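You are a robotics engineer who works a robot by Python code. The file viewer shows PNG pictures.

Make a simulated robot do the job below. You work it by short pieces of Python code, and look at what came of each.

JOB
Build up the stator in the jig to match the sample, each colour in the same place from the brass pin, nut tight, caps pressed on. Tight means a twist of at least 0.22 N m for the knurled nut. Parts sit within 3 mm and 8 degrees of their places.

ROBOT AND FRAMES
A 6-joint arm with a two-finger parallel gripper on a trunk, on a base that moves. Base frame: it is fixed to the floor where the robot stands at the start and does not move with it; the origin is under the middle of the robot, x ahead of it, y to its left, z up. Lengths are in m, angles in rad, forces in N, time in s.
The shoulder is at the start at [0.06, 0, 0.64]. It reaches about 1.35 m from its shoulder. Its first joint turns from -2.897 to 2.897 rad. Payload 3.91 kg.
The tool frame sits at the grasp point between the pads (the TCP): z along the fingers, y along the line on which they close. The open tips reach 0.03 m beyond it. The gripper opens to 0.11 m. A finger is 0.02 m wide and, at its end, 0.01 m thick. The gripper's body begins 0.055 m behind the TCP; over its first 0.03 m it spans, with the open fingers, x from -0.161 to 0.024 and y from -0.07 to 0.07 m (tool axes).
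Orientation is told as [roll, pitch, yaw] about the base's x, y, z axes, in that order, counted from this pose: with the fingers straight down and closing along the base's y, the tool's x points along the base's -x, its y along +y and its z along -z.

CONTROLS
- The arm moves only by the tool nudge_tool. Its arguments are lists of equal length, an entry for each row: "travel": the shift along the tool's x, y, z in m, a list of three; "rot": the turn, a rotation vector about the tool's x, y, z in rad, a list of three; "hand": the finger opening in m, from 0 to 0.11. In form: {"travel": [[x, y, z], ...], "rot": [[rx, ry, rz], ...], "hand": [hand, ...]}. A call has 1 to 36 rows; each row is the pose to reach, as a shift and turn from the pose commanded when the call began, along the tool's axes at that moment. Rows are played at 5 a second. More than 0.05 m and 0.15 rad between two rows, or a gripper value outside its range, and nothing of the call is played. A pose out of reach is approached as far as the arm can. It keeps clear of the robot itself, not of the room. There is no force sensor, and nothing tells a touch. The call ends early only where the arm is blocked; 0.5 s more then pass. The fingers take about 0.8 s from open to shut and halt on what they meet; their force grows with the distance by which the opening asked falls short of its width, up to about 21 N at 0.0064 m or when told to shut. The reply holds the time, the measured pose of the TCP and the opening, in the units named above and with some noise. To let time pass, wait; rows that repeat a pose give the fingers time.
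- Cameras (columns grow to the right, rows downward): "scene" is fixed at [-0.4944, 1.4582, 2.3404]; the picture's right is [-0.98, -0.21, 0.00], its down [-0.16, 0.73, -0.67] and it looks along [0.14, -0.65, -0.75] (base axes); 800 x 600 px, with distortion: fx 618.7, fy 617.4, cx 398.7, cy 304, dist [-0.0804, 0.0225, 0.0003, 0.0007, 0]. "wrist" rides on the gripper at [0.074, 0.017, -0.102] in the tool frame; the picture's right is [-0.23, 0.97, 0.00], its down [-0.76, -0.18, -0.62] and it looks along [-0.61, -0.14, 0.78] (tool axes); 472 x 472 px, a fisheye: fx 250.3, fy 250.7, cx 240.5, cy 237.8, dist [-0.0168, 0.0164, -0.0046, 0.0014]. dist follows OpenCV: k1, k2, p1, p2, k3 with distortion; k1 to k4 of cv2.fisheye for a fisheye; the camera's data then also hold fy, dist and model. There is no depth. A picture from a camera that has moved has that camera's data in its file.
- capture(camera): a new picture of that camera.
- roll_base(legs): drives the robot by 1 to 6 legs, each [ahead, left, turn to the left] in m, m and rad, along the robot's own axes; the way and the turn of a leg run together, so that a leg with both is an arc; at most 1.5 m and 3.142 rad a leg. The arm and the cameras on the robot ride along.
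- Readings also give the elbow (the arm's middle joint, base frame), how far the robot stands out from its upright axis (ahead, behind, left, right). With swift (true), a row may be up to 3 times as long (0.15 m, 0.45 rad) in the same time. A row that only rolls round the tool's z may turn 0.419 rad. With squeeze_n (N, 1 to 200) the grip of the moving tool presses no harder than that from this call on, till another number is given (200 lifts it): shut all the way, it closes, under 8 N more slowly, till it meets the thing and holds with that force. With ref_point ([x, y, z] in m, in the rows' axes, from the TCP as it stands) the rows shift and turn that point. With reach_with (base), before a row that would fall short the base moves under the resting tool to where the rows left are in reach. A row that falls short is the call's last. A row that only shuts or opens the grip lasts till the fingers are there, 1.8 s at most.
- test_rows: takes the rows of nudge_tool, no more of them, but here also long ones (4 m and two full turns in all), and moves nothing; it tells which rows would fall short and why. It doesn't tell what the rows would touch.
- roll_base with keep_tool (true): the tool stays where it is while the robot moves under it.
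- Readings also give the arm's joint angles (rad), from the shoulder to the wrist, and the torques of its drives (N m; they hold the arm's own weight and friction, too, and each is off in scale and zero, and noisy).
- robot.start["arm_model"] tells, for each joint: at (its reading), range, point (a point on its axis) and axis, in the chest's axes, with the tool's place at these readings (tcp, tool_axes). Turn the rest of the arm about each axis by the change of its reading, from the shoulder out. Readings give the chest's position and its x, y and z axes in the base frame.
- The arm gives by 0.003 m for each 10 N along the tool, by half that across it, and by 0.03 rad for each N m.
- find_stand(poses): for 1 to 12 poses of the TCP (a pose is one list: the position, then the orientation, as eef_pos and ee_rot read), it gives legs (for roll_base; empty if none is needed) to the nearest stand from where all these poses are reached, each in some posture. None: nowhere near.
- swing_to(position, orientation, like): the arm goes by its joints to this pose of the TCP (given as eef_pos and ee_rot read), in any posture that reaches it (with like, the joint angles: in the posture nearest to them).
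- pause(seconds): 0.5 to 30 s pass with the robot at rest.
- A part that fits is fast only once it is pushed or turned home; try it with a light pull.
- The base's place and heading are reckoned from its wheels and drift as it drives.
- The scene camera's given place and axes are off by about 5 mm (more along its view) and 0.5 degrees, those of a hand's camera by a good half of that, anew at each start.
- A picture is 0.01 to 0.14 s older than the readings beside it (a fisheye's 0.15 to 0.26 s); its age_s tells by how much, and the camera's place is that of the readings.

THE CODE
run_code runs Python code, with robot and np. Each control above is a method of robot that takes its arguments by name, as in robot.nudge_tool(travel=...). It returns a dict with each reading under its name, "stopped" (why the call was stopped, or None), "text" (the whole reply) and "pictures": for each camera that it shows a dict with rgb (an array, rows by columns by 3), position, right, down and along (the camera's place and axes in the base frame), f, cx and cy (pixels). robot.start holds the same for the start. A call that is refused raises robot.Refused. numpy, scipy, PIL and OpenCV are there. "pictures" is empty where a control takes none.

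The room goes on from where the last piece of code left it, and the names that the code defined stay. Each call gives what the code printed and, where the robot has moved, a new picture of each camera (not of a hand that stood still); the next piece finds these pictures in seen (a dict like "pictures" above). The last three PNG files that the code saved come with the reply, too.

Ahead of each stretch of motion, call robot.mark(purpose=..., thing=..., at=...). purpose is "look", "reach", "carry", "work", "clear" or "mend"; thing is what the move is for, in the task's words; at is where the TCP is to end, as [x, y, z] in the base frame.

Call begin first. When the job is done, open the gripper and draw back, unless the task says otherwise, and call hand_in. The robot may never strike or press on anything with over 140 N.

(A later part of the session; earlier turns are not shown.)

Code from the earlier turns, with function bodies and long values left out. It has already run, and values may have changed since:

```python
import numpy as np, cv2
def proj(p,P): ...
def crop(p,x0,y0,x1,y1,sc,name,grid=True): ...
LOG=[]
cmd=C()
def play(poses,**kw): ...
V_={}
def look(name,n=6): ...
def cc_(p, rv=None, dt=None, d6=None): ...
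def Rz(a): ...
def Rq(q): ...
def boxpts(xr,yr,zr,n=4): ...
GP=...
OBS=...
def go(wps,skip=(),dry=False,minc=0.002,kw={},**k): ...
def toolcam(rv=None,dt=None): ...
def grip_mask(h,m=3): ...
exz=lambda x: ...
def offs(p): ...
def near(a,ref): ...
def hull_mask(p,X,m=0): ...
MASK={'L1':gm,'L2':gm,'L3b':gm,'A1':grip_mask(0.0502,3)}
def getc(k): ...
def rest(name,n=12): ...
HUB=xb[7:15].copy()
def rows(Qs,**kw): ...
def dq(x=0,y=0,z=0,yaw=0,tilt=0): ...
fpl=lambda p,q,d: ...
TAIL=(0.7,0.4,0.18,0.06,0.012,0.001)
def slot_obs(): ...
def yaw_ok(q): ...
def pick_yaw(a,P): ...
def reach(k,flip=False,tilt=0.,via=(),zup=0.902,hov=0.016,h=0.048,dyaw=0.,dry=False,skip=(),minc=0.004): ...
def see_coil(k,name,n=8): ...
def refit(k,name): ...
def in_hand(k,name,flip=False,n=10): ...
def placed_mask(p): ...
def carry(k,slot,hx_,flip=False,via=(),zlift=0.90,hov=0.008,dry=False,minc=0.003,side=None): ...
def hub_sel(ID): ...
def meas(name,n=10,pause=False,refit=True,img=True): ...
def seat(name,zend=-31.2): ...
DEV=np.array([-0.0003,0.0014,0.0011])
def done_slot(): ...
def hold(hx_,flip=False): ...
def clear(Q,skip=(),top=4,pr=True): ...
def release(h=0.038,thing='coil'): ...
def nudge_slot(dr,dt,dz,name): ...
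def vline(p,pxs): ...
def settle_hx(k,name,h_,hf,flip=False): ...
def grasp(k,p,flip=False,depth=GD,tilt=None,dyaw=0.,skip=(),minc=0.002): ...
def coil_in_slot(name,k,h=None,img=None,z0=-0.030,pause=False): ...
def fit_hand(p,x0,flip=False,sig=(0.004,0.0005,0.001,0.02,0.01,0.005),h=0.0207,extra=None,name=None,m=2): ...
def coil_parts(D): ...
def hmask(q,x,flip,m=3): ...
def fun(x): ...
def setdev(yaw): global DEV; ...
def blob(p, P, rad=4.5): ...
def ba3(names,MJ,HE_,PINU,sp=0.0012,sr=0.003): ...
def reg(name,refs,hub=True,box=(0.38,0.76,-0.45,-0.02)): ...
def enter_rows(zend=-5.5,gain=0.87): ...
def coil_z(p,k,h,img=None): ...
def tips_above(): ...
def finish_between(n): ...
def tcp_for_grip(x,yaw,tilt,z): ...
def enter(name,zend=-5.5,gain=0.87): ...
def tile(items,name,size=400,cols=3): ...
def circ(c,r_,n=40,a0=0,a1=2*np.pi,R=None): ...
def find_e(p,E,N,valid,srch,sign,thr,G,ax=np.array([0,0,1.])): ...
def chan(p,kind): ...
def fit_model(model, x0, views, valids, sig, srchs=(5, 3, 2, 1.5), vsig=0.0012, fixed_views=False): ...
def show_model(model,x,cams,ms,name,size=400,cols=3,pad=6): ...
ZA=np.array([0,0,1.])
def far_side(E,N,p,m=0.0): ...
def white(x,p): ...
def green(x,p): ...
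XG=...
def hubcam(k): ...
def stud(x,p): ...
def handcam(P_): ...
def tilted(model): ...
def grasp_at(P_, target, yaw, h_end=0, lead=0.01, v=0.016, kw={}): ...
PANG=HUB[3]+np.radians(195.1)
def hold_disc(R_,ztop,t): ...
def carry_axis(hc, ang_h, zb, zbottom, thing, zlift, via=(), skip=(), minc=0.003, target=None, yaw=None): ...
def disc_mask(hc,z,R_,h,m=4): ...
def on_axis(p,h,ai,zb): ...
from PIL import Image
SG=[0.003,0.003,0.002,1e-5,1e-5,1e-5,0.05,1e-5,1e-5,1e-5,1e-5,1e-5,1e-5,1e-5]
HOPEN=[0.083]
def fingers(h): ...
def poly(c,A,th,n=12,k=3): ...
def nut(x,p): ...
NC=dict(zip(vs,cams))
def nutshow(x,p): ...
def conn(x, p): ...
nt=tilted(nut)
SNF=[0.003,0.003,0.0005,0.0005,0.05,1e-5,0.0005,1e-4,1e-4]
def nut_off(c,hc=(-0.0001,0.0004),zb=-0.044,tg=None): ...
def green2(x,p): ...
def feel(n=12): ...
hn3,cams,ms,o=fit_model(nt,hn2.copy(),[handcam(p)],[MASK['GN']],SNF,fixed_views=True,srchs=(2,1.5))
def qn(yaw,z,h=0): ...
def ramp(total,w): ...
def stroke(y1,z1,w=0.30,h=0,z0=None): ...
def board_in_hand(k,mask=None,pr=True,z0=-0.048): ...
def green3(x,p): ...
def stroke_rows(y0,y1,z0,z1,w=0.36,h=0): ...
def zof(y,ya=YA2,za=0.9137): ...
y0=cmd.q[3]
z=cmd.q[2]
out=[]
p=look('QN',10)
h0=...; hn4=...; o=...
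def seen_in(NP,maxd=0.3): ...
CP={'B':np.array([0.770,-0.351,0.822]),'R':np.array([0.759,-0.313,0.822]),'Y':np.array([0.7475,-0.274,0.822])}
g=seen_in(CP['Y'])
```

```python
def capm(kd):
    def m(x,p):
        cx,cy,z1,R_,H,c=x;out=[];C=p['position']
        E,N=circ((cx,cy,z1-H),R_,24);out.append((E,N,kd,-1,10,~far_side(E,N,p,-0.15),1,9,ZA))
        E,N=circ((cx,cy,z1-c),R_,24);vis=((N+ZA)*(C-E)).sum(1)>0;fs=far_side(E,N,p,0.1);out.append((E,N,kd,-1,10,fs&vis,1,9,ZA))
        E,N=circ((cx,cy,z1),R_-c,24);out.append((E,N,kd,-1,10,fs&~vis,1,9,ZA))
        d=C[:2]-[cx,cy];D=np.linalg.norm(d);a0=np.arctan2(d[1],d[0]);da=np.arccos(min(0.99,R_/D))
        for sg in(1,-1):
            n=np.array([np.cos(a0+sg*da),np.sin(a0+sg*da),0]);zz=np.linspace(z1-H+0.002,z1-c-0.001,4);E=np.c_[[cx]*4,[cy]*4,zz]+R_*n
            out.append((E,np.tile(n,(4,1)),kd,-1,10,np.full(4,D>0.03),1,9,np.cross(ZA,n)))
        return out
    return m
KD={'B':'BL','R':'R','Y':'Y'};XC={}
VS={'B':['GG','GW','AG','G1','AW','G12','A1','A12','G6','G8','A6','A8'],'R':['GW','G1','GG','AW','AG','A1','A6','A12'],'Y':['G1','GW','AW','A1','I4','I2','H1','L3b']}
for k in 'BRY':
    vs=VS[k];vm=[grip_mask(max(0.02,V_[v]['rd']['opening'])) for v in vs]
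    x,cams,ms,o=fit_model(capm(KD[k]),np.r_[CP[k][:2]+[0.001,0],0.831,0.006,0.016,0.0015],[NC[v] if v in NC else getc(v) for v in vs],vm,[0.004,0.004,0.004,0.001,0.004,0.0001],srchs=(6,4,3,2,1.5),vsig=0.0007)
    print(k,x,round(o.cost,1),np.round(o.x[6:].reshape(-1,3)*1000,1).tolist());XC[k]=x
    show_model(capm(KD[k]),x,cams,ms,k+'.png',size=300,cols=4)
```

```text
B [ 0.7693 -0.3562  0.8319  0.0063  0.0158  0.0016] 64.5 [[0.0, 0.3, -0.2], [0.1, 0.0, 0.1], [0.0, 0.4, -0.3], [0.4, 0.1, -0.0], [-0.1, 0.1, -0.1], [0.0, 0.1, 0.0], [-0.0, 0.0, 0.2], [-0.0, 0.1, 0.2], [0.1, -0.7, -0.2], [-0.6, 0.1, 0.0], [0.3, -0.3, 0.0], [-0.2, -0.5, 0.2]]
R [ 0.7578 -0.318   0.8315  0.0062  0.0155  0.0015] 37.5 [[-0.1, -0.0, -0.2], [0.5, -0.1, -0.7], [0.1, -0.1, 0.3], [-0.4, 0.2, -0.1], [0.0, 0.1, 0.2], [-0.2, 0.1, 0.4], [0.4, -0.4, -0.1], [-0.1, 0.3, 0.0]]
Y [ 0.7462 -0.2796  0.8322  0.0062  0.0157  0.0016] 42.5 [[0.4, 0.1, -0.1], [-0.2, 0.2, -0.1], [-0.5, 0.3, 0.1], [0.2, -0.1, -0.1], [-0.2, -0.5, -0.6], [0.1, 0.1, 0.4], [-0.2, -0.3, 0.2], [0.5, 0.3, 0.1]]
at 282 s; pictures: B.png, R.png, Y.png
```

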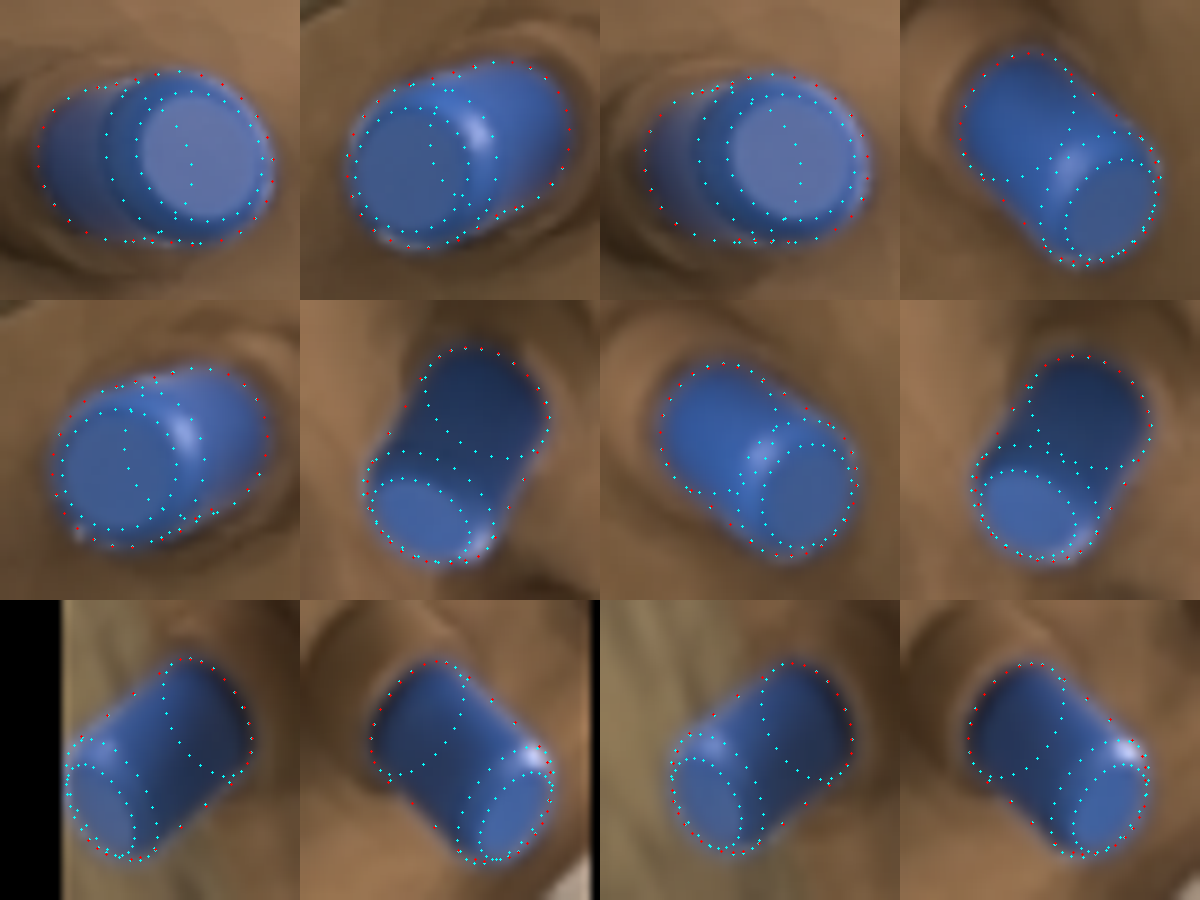

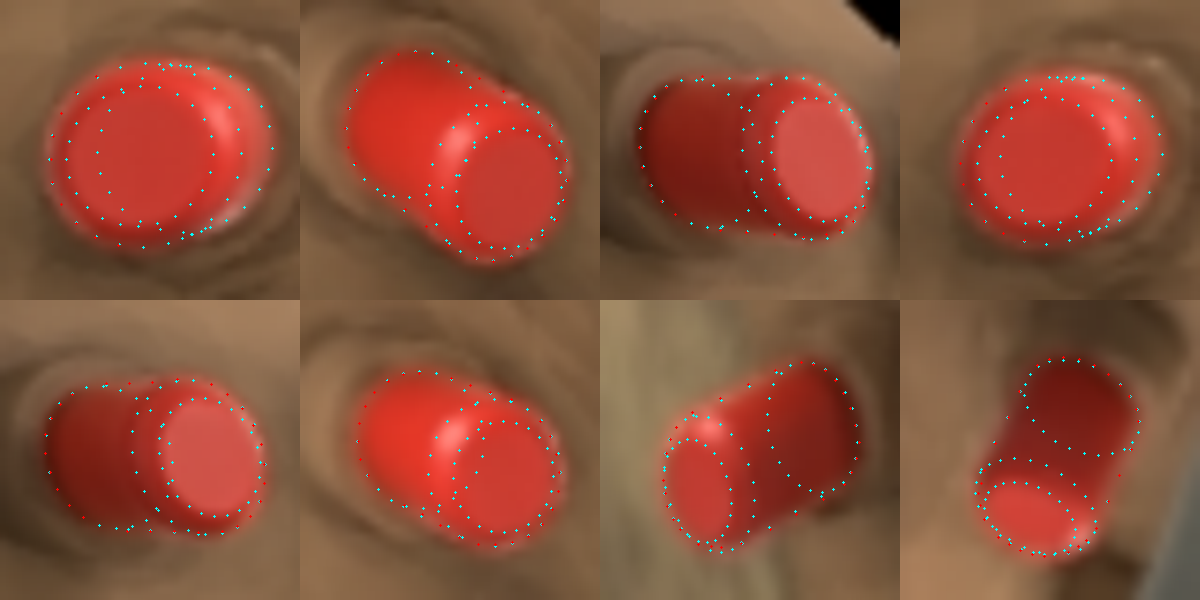

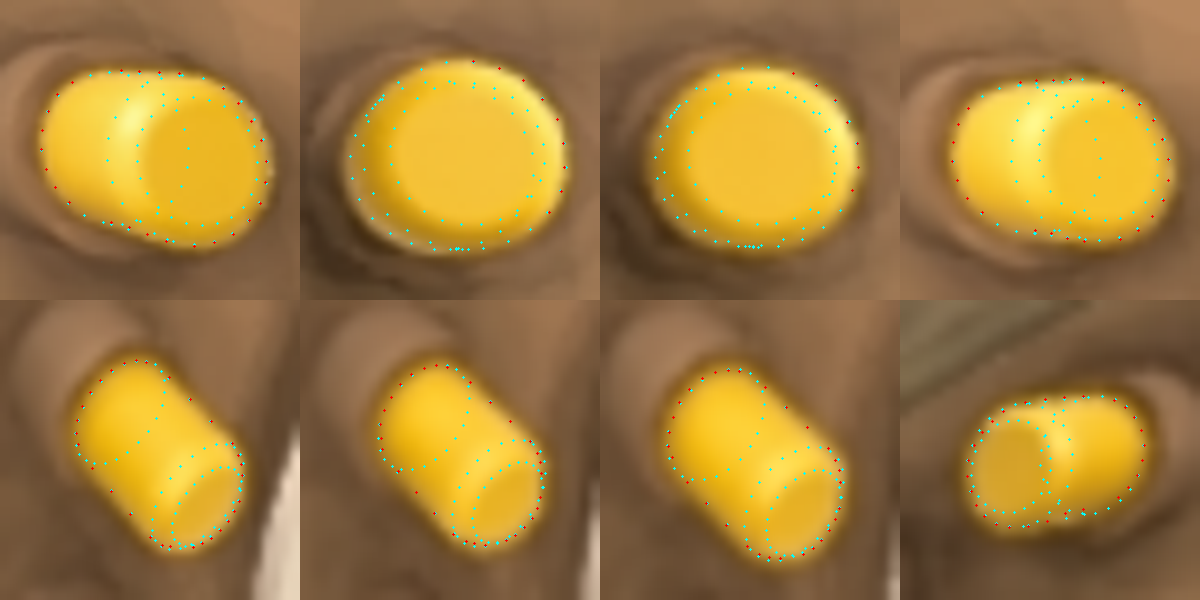

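```python
r=release(0.044,'knurled nut')
p=look('ZN',8)
OBS.pop('stud',None);OBS['nutJ']=(HUB[0],HUB[1],0.017,0.892)
for k in 'BRY': OBS['cap'+k]=(XC[k][0],XC[k][1],0.0065,0.832)
SA={'R':PANG-np.pi-0.034-1.0492,'Y':PANG-np.pi-0.034,'B':PANG-np.pi-0.034+1.0492};SA={k:near(v,0) for k,v in SA.items()};print(SA)
XH=-0.002
def reach_cap(k,name,skip=('board','nutJ')):
    yw=SA[k];setdev(yw);c=XC[k][:2]-(Rz(yw)@[XH,0.0005,0])[:2]
    Pg=np.array([c[0],c[1],0.832+0.019+0.022])-DEV;q0=cmd.q.copy()
    d=(q0[:2]-Pg[:2]);d/=np.linalg.norm(d)
    W=[[q0[0],q0[1],0.952,q0[3],0,q0[5]],[Pg[0]+0.015*d[0],Pg[1]+0.015*d[1],0.915,yw,0,0.027],[*Pg,yw,0,0.027]]
    robot.mark(purpose='reach',thing=name,at=[c[0],c[1],0.851])
    r=go(W,tail=TAIL,skip=skip)
    p=rest('A'+k+'c');MASK['A'+k+'c']=grip_mask(0.027,2)
    x0=XC[k].copy();x0[2]=0.832
    x,cams,ms,o=fit_model(capm(KD[k]),x0,[cc_(p)],[MASK['A'+k+'c']],[0.003,0.003,0.0004,0.0003,0.0005,1e-5],fixed_views=True,srchs=(4,3,2,1.5))
    print(x,o.cost,offs(p));show_model(capm(KD[k]),x,cams,ms,'b.png',size=500,cols=1,pad=15);return x
xr=reach_cap('R','red cap')
Image.fromarray(V_['ZN']['rgb']).resize((944,944),Image.BICUBIC).save('a.png')
```

```text
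t 282.5 P [0.5577, -0.1576, 0.9119] rot [-0.002, -0.004, -0.448] open 0.0437 stop None dP(mm) [-2.   1.9 -1.1]
  q [-0.159, -0.264, 0.0, 2.11, -0.003, 1.29, 0.611] tau [-1.16, -7.26, -2.0, -21.79, 0.12, -0.17, -0.05]
ZN cam-in-read [ 0.0723  0.0169 -0.1037] cam-in-cmd [ 0.0754  0.0178 -0.1023] [-0.6102 -0.1419  0.7794] [-0.226   0.9741  0.0004]
{'R': np.float64(-0.7903542196717535), 'Y': np.float64(0.25884578032824646), 'B': np.float64(1.3080457803282464)}
clear [(('fing', 'pin'), 11), (('fing', 'capR'), 12), (('fing', 'boss'), 16), (('fing', 'capB'), 20)]
t 285.2 P [0.7579, -0.3193, 0.873] rot [-0.001, 0.004, -0.79] open 0.0282 stop None dP(mm) [-0.5  1.1  0.6]
  q [0.15, 0.091, 0.0, 1.833, 0.0, 1.216, 0.641] tau [-0.32, -27.6, -1.58, -20.52, 0.17, -0.29, -0.13]
ARc cam-in-read [ 0.0739  0.0176 -0.1036] cam-in-cmd [ 0.0751  0.0185 -0.1041] [-0.6055 -0.1403  0.7834] [-0.2247  0.9744  0.0008]
[ 0.7581 -0.3175  0.832   0.0062  0.0157  0.0015] 3.363112007778861 (array([0.0002, 0.0014, 0.0016]), array([0.0008, 0.0016, 0.0016]))
at 286 s; pictures: scene, wrist, b.png, a.png
```

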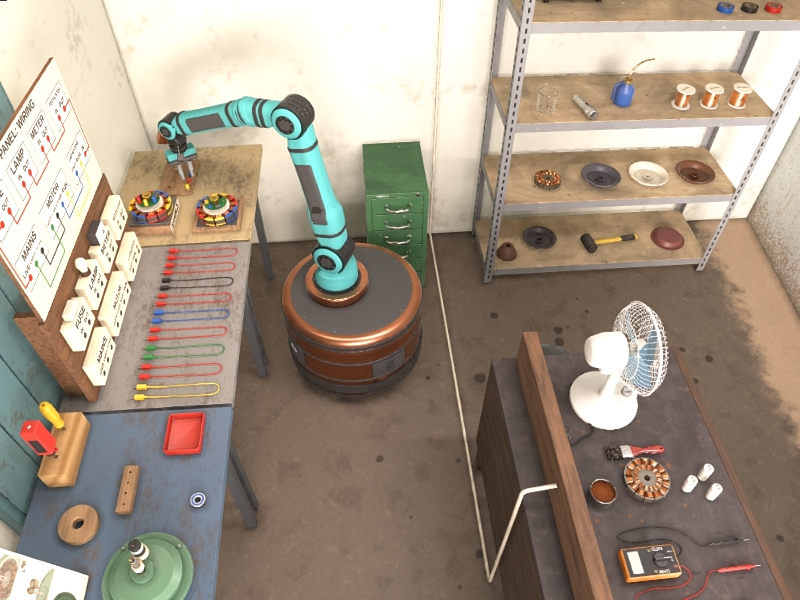

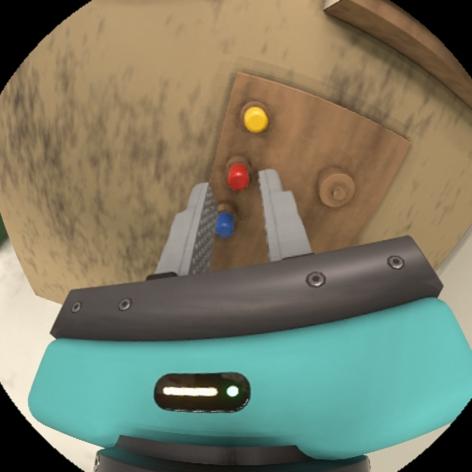

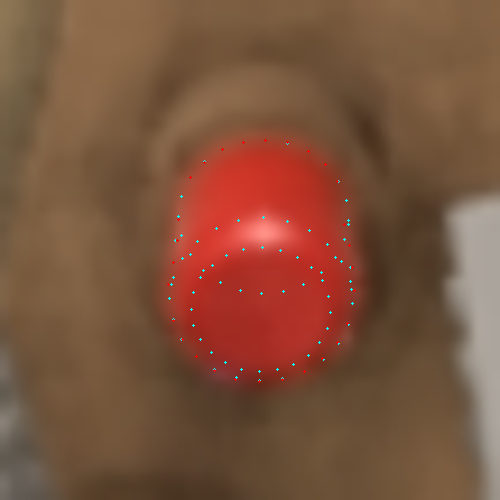

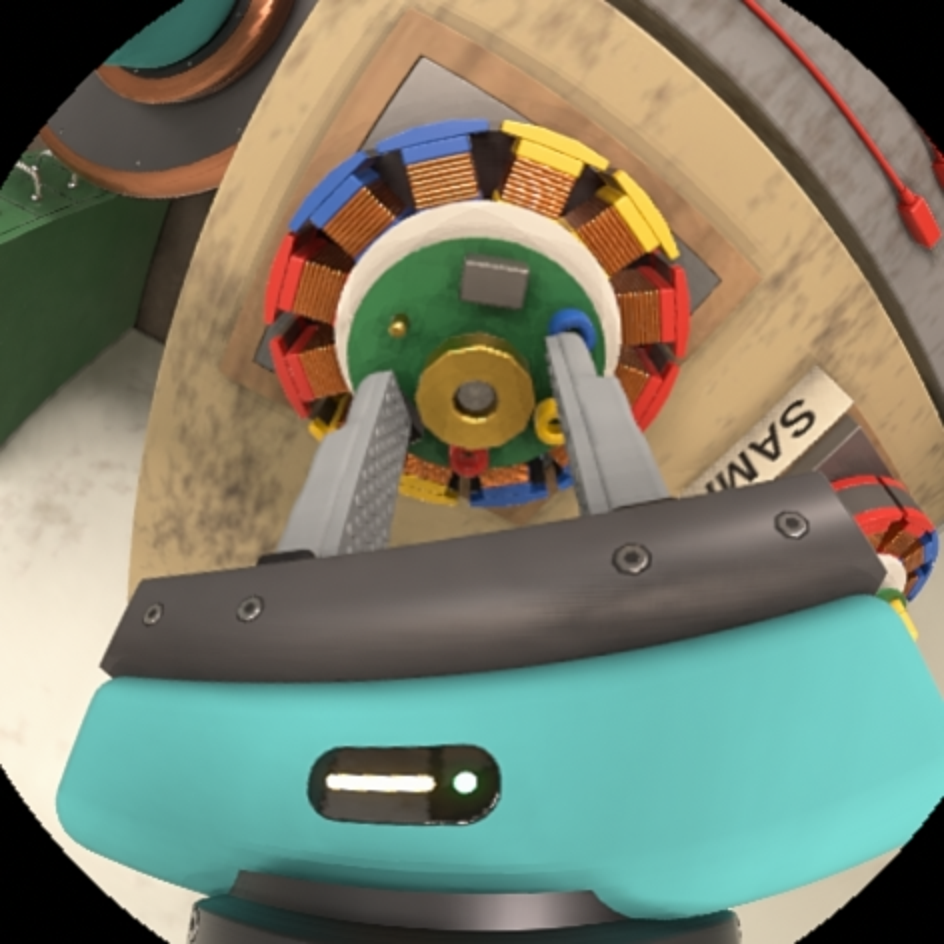

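```python
MASK['ZN']=disc_mask((0,0),-0.027,0.021,0.044,3)
c=reg('ZN',['H2','HW','IW','JW','H7','E7','H1'],hub=False)
xb,cams,ms,o=fit_model(green3,np.r_[HUB[:2],0.8695,XG[3:6],PANG-0.03,XG[7:]],[c],[MASK['ZN']],SG,fixed_views=True,srchs=(4,3,2,1.5))
print('board',np.round((xb[:3]-np.r_[HUB[:2],0])*1000,2),xb[6]-PANG,o.cost);XB=xb.copy()
show_model(green3,xb,cams,ms,'a.png',size=700,cols=1,pad=10)
def grasp_cap(k,x,name):
    yw=SA[k];c=x[:2]-(Rz(yw)@[XH,0,0])[:2];tg=[c[0],c[1],x[2]+0.019]
    robot.mark(purpose='reach',thing=name,at=tg)
    r=grasp_at(V_['A'+k+'c'],tg,yw,h_end=0)
    p=rest('G'+k+'c');MASK['G'+k+'c']=grip_mask(r['opening'],0)
    h,cams,ms,o=fit_model(capm(KD[k]),np.r_[XH,0.0005,-0.019,x[3:]],[handcam(p)],[CAPM],[0.003,0.0005,0.001,0.0003,0.0005,1e-5],fixed_views=True,srchs=(3,2,1.5))
    print(h,o.cost);show_model(capm(KD[k]),h,cams,ms,'b.png',size=600,cols=1,pad=18);return h
CAPM=np.ones((472,472),np.uint8)
hr=grasp_cap('R',xr,'red cap')
```

```text
reg {'H2': 34, 'HW': 121, 'IW': 117, 'JW': 95, 'H7': 121, 'E7': 117} [ 0.7   0.53  0.26  2.24 -3.96  2.49]
board [  0.3   -0.24 869.09] -0.007061884229920601 30.556170713533366
t 287.3 P [0.7582, -0.319, 0.8497] rot [-0.003, 0.003, -0.789] open 0.0118 stop None dP(mm) [-0.7  1.6  0.3]
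  q [0.152, 0.103, 0.0, 1.862, 0.002, 1.175, 0.639] tau [0.59, -28.38, -0.94, -18.92, 0.05, -0.08, -0.17]
GRc cam-in-read [ 0.0741  0.0163 -0.1007] cam-in-cmd [ 0.0755  0.0167 -0.1012] [-0.6043 -0.139   0.7845] [-0.223   0.9748  0.001 ]
[-0.0013 -0.0005 -0.0184  0.0055  0.0194  0.0015] 35.765239708832105
at 288 s; pictures: scene, wrist, a.png, b.png
```

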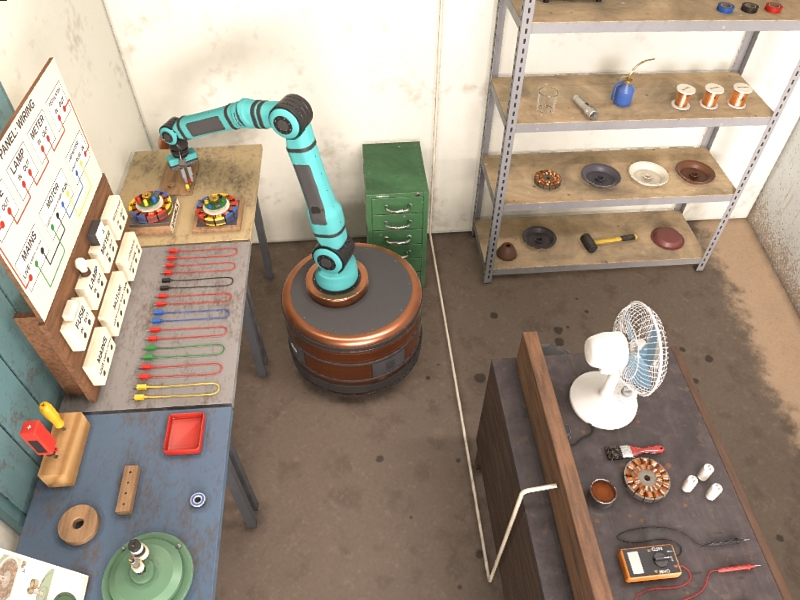

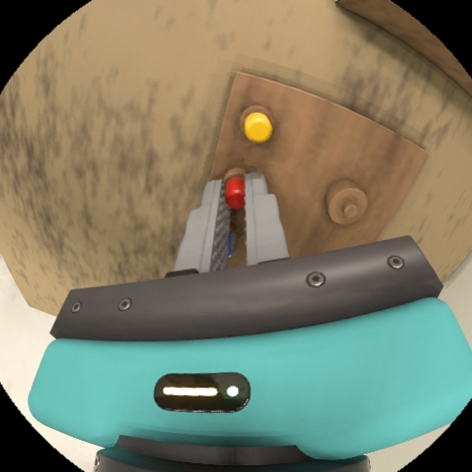

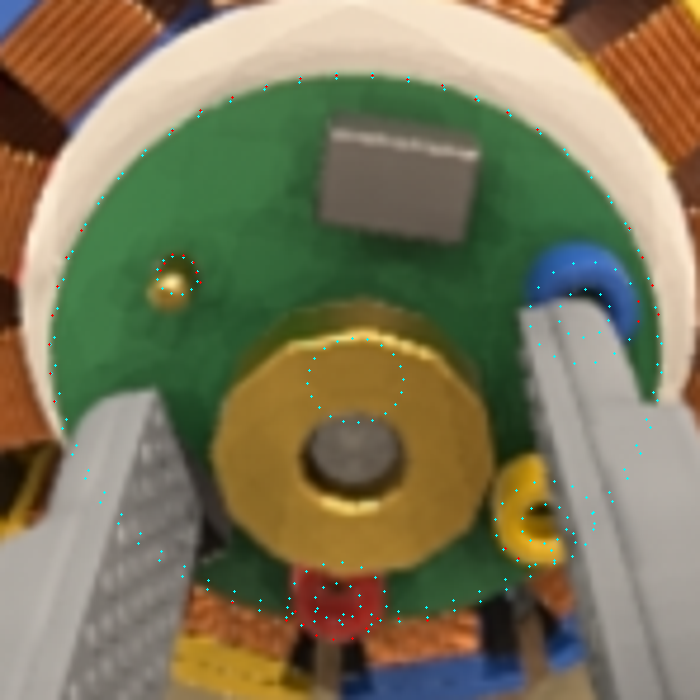

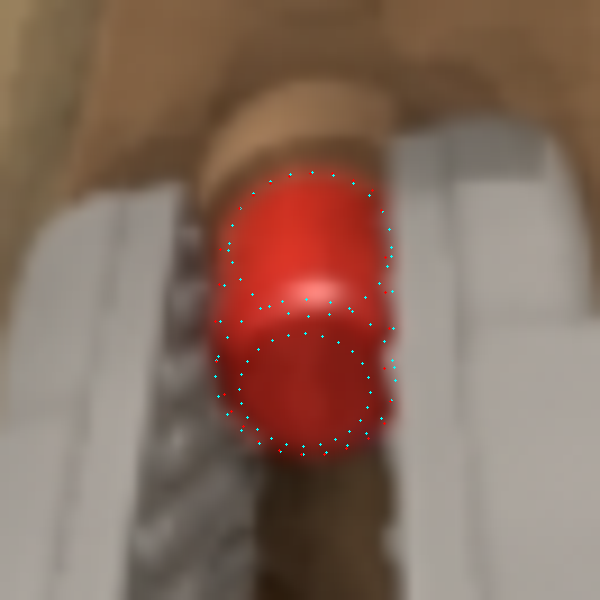

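```python
def right_mask(h,m=1):
    g=np.ones((472,472),np.uint8);tc=toolcam()
    cv2.fillPoly(g,[cv2.convexHull(np.round(proj(tc,boxpts((-0.0105,0.0105),(h/2,h/2+0.015),(-0.055,0.03),4))).astype(np.int32))],0)
    return cv2.erode(g,np.ones((2*m+1,2*m+1)))
CAPM=right_mask(0.0118)
CSH=[0.0062,0.0157,0.0015]
def cap_in_hand(k,name,h0,show_=True,srchs=(3,2,1.5),sz=0.0007):
    h,cams,ms,o=fit_model(capm(KD[k]),np.r_[h0[:3],CSH],[handcam(V_[name])],[CAPM],[0.003,0.0005,sz,1e-5,1e-5,1e-5],fixed_views=True,srchs=srchs)
    print(name,'cap in hand',np.round(h[:3]*1000,2),round(o.cost,1))
    if show_: show_model(capm(KD[k]),h,cams,ms,'b.png',size=600,cols=1,pad=18)
    return h
hr=cap_in_hand('R','GRc',[XH,0.0005,-0.019])
def sock(k):
    a=XB[6]+np.pi+{'R':-1,'Y':0,'B':1}[k]*1.0472;return XB[:2]+0.032*np.array([np.cos(a),np.sin(a)])
def carry_cap(k,h,name):
    OBS.pop('cap'+k,None);HOPEN[0]=0.012
    E1,_=circ((h[0],0,-h[2]+0.016),0.006,8);GP['held']=np.vstack([E1*[-1,1,1],[[-h[0],0,-h[2]+0.025]]])
    yw=SA[k];setdev(yw);P=np.r_[sock(k)+[0.0006,0.0008]-(Rz(yw)@np.r_[h[:2],0])[:2],0.877+0.0135+0.016-h[2]]-DEV;q0=cmd.q.copy()
    d=q0[:2]-P[:2];d/=np.linalg.norm(d)
    e1=P[:2]-[0.133,-0.227];e1/=np.linalg.norm(e1);e2=np.array([-e1[1],e1[0]]);sd=np.r_[-e1-e2,0]
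    robot.mark(purpose='carry',thing=name,at=(P-[0,0,0.0135]).tolist())
    return go([[q0[0],q0[1],0.905,q0[3],0,0],[P[0]+0.04*d[0],P[1]+0.04*d[1],0.955,yw,0,0],[*(P+0.002*sd+[0,0,0.016]),yw,0,0],[*(P+0.0005*sd),yw,0,0]],tail=TAIL,skip=('board',),minc=0.003)
r=carry_cap('R',hr,'red cap')
p=rest('HRc')
hr2=cap_in_hand('R','HRc',hr,srchs=(2,1.5))
crop(p,170,90,310,230,7,'a.png');
```

```text
GRc cap in hand [ -2.47   0.44 -17.6 ] 7.5
clear [(('fing', 'nutJ'), 9), (('held', 'nutJ'), 9), (('fing', 'capB'), 16), (('fing', 'table'), 20)]
t 290.5 P [0.5841, -0.1817, 0.9228] rot [-0.004, 0.003, -0.789] open 0.0118 stop None dP(mm) [-1.3  1.4 -0.7]
  q [-0.096, -0.225, 0.0, 2.061, 0.0, 1.309, 0.887] tau [0.04, -9.77, -2.59, -20.96, 0.01, -0.25, -0.09]
HRc cam-in-read [ 0.0734  0.0157 -0.1039] cam-in-cmd [ 0.0751  0.0162 -0.1033] [-0.6042 -0.1417  0.7841] [-0.2241  0.9746  0.0035]
HRc cap in hand [ -2.33   0.33 -18.44] 8.1
at 291 s; pictures: scene, wrist, b.png, a.png
```

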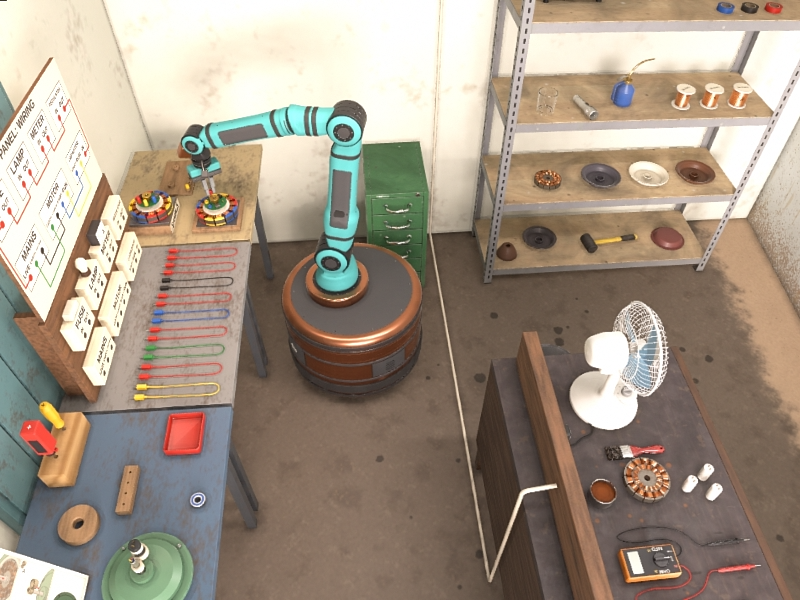

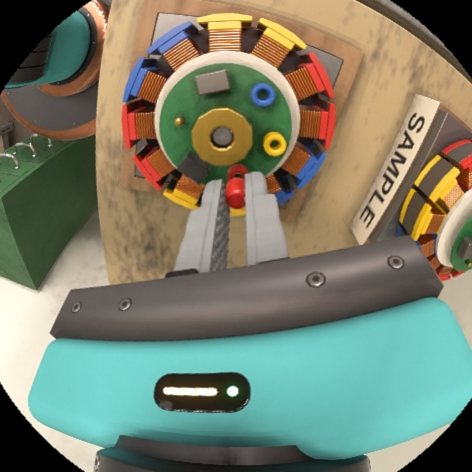

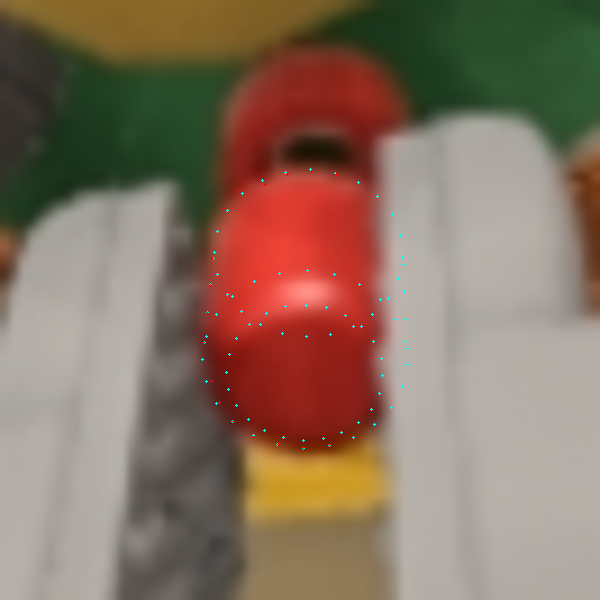

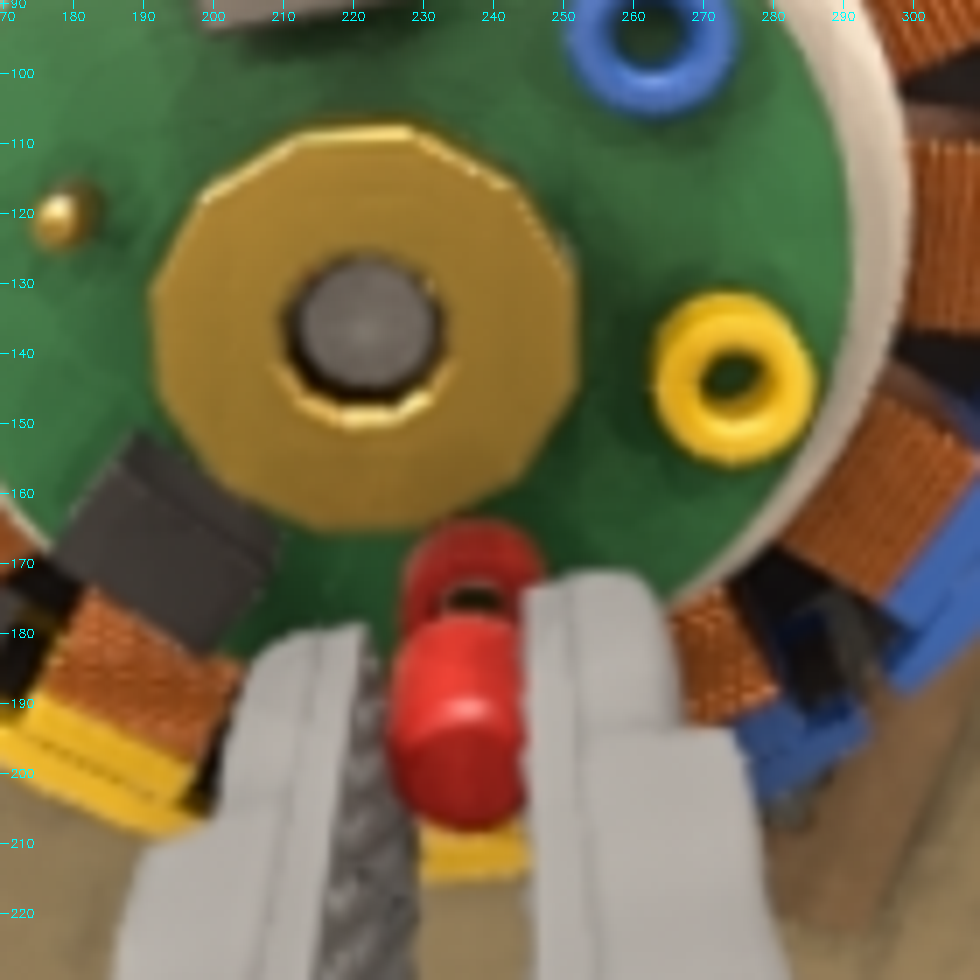

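```python
def green4(x,p):
    o=green3(x,p);cx,cy,z1,R1,t1,Rh,an,rp,Rp,rs,zs,Rs_,Ri,da=x
    o[3]=o[3][:5]+(np.zeros(12,bool),)+o[3][6:]
    for j,kd in((-1,'R'),(0,'Y'),(1,'BL')):
        a=an+np.pi+j*da;E,N=circ((cx+rs*np.cos(a),cy+rs*np.sin(a),z1),Rs_,16);o.append((E,N,kd,-1,12,~far_side(E,N,p,-0.05),1,3,ZA))
    return o
def cap_mask(name,h,done=()):
    hc=handcam(V_[name]);E1,_=circ((h[0],h[1],h[2]),0.0062,20);E2,_=circ((h[0],h[1],h[2]-0.016),0.0062,20)
    return grip_mask(0.012,2)&(1-hull_mask(hc,np.vstack([E1,E2]),2))
def socket_in_hand(k,name,h,zb,done=(),sh=True):
    P=V_[name];yaw=np.arctan2(*(-P['cR'][:2,0])[::-1]);hc=handcam(P);j={'R':-1,'Y':0,'B':1}
    an=XB[6]-yaw;a=an+np.pi+j[k]*1.0472;c0=h[:2]-0.032*np.array([np.cos(a),np.sin(a)])
    m=cap_mask(name,h)
    E1,_=circ((c0[0],c0[1],zb+0.022),0.017,24);E2,_=circ((c0[0],c0[1],zb+0.012),0.017,24);m=m&(1-hull_mask(hc,np.vstack([E1,E2]),1))
    for d in done:
        a=an+np.pi+j[d]*1.0472;cd=c0+0.032*np.array([np.cos(a),np.sin(a)]);E1,_=circ((cd[0],cd[1],zb+0.024),0.0062,20);E2,_=circ((cd[0],cd[1],zb+0.008),0.0062,20);m=m&(1-hull_mask(hc,np.vstack([E1,E2]),1))
    for sg in(1,-1):
        a=an+sg*np.radians(65);X=boxpts((0.025,0.037),(-0.009,0.009),(0,0.0105),2)@Rz(a).T+np.r_[c0,zb];m=m&(1-hull_mask(hc,X,1))
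    x,cams,ms,o=fit_model(green4,np.r_[c0,zb,XG[3:6],an,XG[7:13],1.0472],[hc],[m],SG,fixed_views=True,srchs=(4,3,2,1.5))
    a=x[6]+np.pi+j[k]*x[13];s=np.r_[x[:2]+x[9]*np.array([np.cos(a),np.sin(a)]),x[2]+x[10]]
    print(name,'socket top in hand',np.round(s*1000,2),'board ang',round(near(x[6]+yaw-PANG,0),4),'cost',round(o.cost,1),'gap',round((h[2]-0.0157-s[2])*1000,1),'off',np.round((s[:2]-h[:2])*1000,2))
    if sh: show_model(green4,x,cams,ms,'a.png',size=1000,cols=1,pad=10)
    return s,x
hr=cap_in_hand('R','GRc',[XH,0.0005,-0.0184],sz=0.0002)
s,x=socket_in_hand('R','HRc',hr,-0.055)
```

```text
GRc cap in hand [ -2.13   0.28 -18.31] 7.4
HRc socket top in hand [ -2.01   0.63 -47.43] board ang -0.0101 cost 26.4 gap 13.4 off [0.12 0.34]
at 291 s; pictures: b.png, a.png
```

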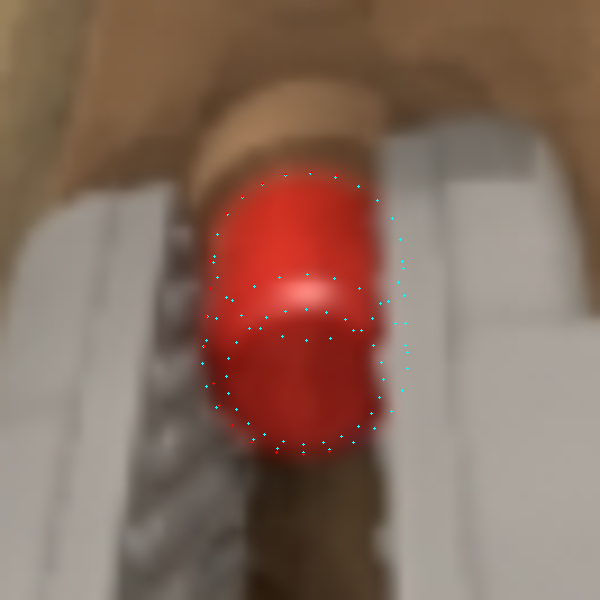

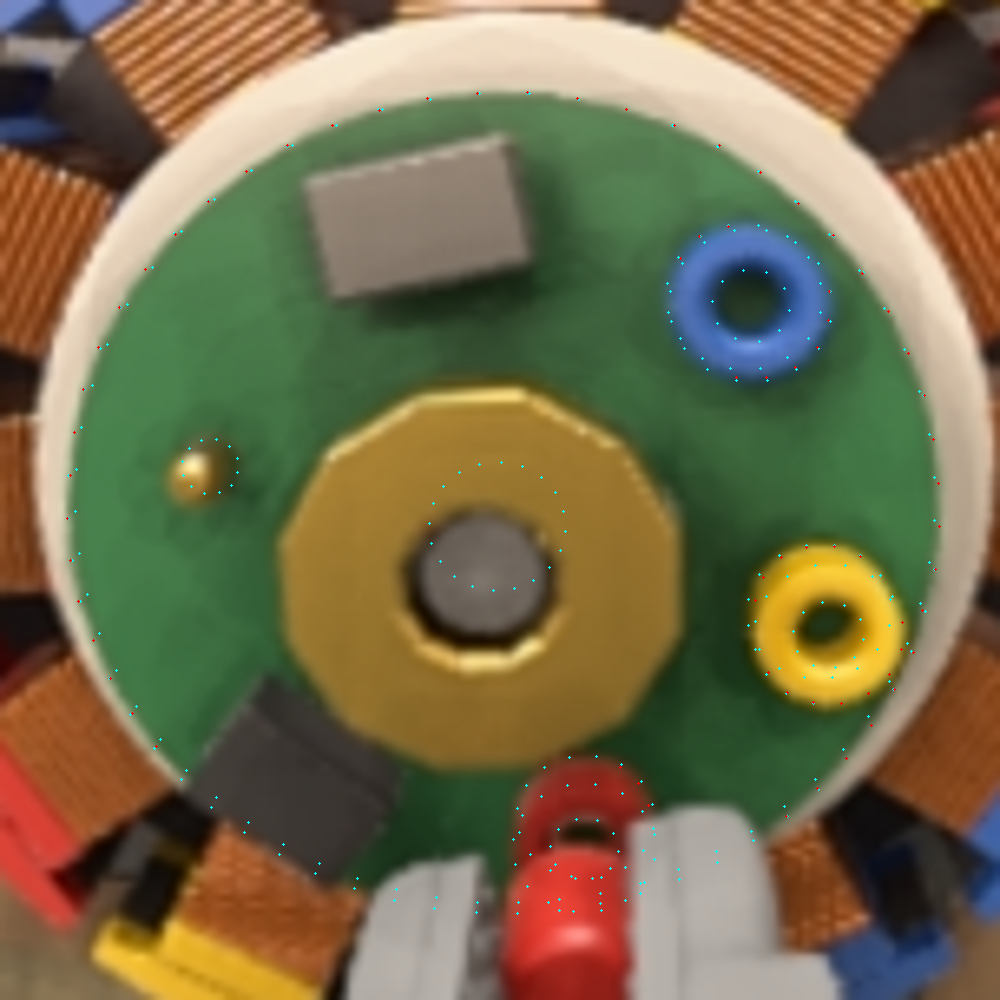

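```python
def force_z(r,ref):
    # upward force on the tool from the change of shoulder and elbow torque
    t=np.array(r['joint torques']);t0=np.mean([q['joint torques'] for q in ref],0);P=np.array(r['eef_pos']);sh=np.array(r['chest position']);el=np.array(r['elbow'])
    a=np.hypot(*(P-sh)[:2]);u=(P-sh)[:2]/a;b=(P-el)[:2]@u
    d=t-t0;return round((d[1]*a+d[3]*b)/(a*a+b*b),1),np.round(d,2)
def press_cap(k,s,h,name,over=0.0045):
    global REF,QH
    REF=[LOG[-1],LOG[-2]];q0=cmd.q.copy();d=Rz(q0[3])@np.r_[(s[:2]-h[:2])*0.9,0];gap=h[2]-0.0157-s[2];QH=q0+dq(d[0],d[1],-gap)
    robot.mark(purpose='work',thing=name,at=QH[:3].tolist())
    zs=[0.002,0.005,0.008,gap-0.003,gap-0.001,gap+0.001,gap+0.003,gap+over,gap+over] if over>0.003 else [0.002,0.005,0.008,gap-0.003,gap-0.001,gap+0.001,gap+over]
    r=rows([q0+dq(d[0],d[1],-z) for z in zs]);print('force',force_z(r,REF))
    nm='P'+k+'c';p=look(nm,10);h2=cap_in_hand(k,nm,h,srchs=(2,1.5));return h2
hr3=press_cap('R',s,hr,'red cap')
s3,x3=socket_in_hand('R','PRc',hr,-0.0415,sh=False)
Image.fromarray(np.hstack([crop(V_[k],205,155,275,225,10,'a.png') for k in('HRc','PRc')])).save('a.png')
```

```text
t 292.9 P [0.584, -0.1809, 0.9105] rot [-0.004, 0.003, -0.789] open 0.0118 stop None dP(mm) [-1.6  2.1  4.9]
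  q [-0.096, -0.218, 0.0, 2.08, 0.0, 1.285, 0.887] tau [0.22, -2.62, -1.14, -14.92, -0.1, -1.51, -0.07]
force (np.float64(13.6), array([ 0.22,  7.18,  1.34,  6.45, -0.1 , -1.25,  0.01]))
PRc cam-in-read [ 0.073   0.0181 -0.1028] cam-in-cmd [ 0.0754  0.0187 -0.1078] [-0.6049 -0.1412  0.7837] [-0.2249  0.9744  0.002 ]
PRc cap in hand [ -2.29   0.44 -18.28] 5.6
PRc socket top in hand [ -2.55   0.27 -35.48] board ang -0.0089 cost 23.6 gap 1.5 off [-0.42 -0.02]
at 293 s; pictures: scene, wrist, b.png, a.png
```

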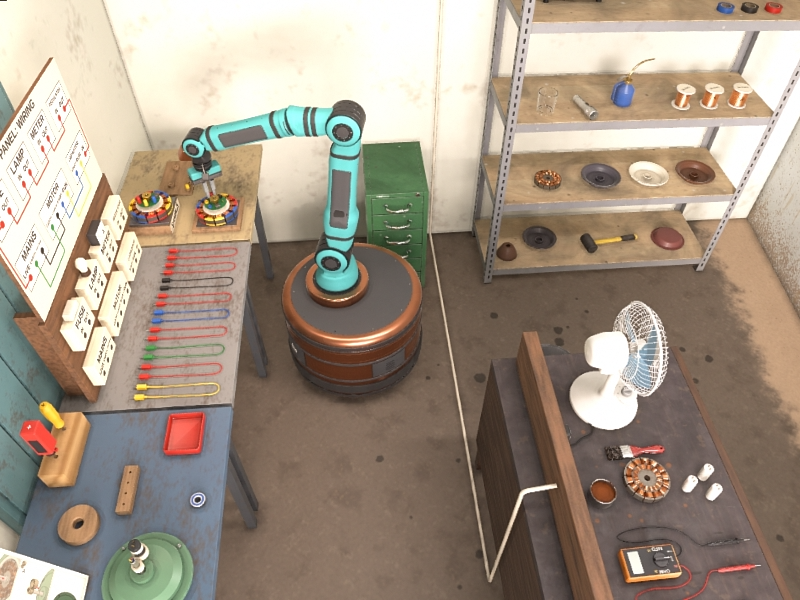

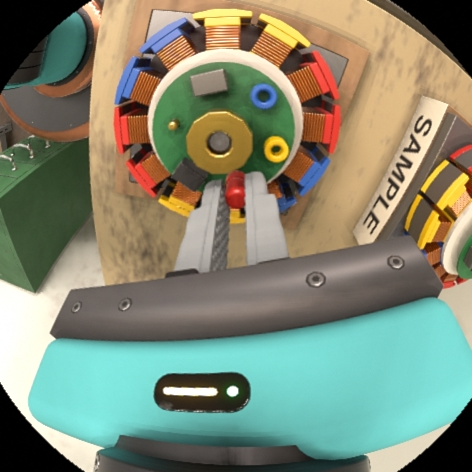

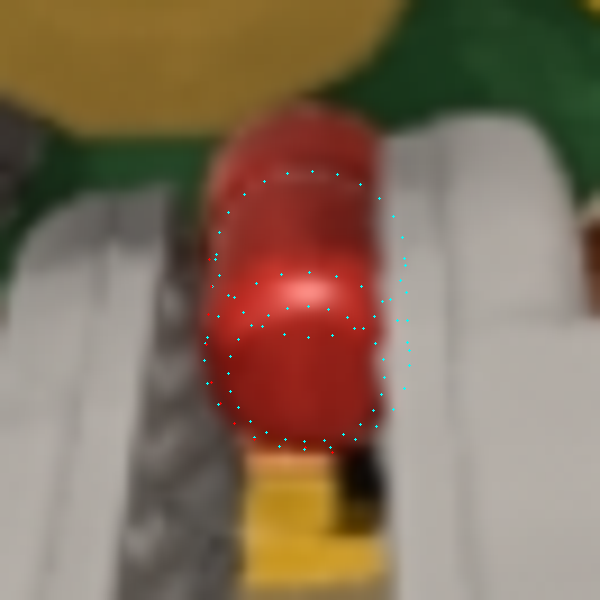

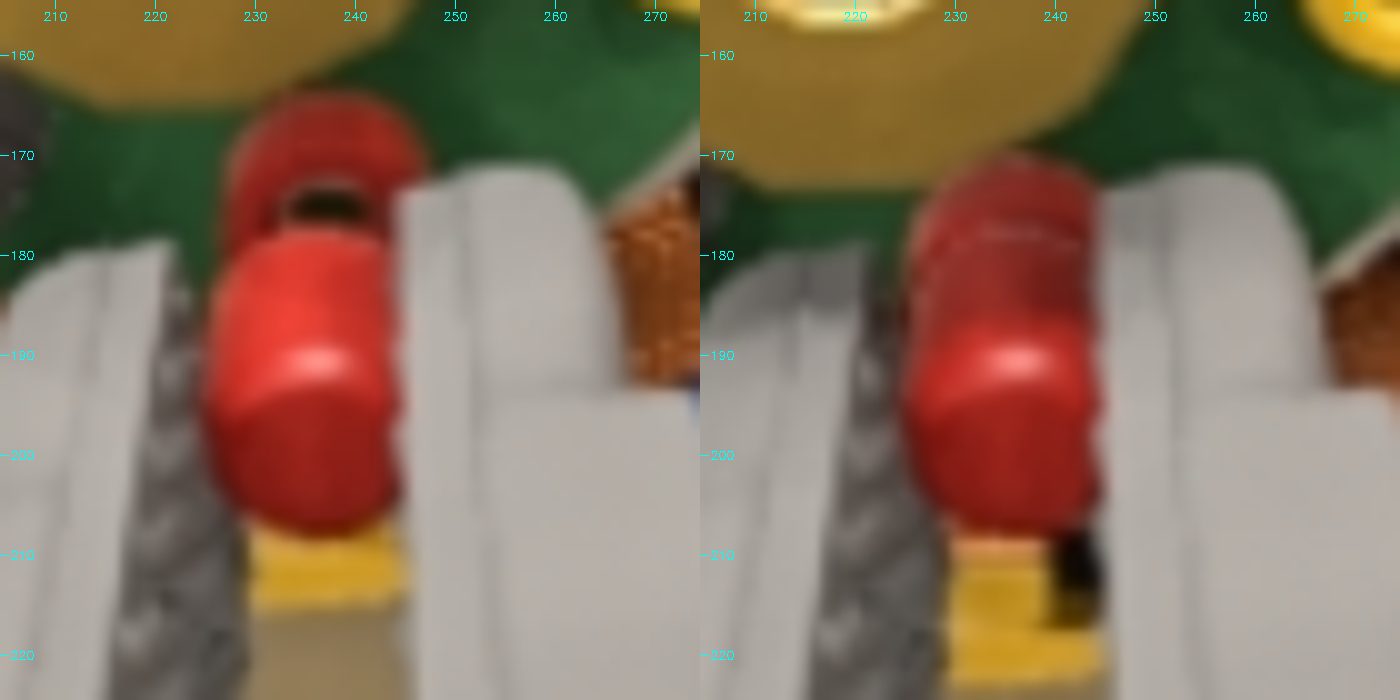

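```python
q0=cmd.q.copy()
r=rows([q0+dq(-0.0003,0,-0.0015),q0+dq(-0.0005,0,-0.003),q0+dq(-0.0005,0,-0.003)]);print('force',force_z(r,REF))
p=look('QRc',10);hr4=cap_in_hand('R','QRc',hr,srchs=(2,1.5))
s4,x4=socket_in_hand('R','QRc',hr4,-0.0425,sh=False)
Image.fromarray(np.hstack([crop(V_[k],205,155,275,225,10,'a.png') for k in('PRc','QRc')])).save('a.png')
```

```text
t 293.6 P [0.584, -0.1809, 0.9104] rot [-0.001, 0.001, -0.789] open 0.0118 stop None dP(mm) [-1.1  2.1  7.8]
  q [-0.096, -0.22, 0.0, 2.08, 0.002, 1.281, 0.887] tau [1.32, 0.19, -2.3, -9.6, -0.12, -0.86, -0.1]
force (np.float64(21.9), array([ 1.32,  9.99,  0.18, 11.77, -0.12, -0.6 , -0.02]))
QRc cam-in-read [ 0.0735  0.0167 -0.1029] cam-in-cmd [ 0.0757  0.0173 -0.1108] [-0.6055 -0.1395  0.7836] [-0.224   0.9746  0.0004]
QRc cap in hand [ -2.28   0.38 -18.24] 6.2
QRc socket top in hand [ -2.13   0.37 -34.57] board ang -0.0092 cost 21.6 gap 0.6 off [ 0.15 -0.01]
at 294 s; pictures: scene, wrist, b.png, a.png
```

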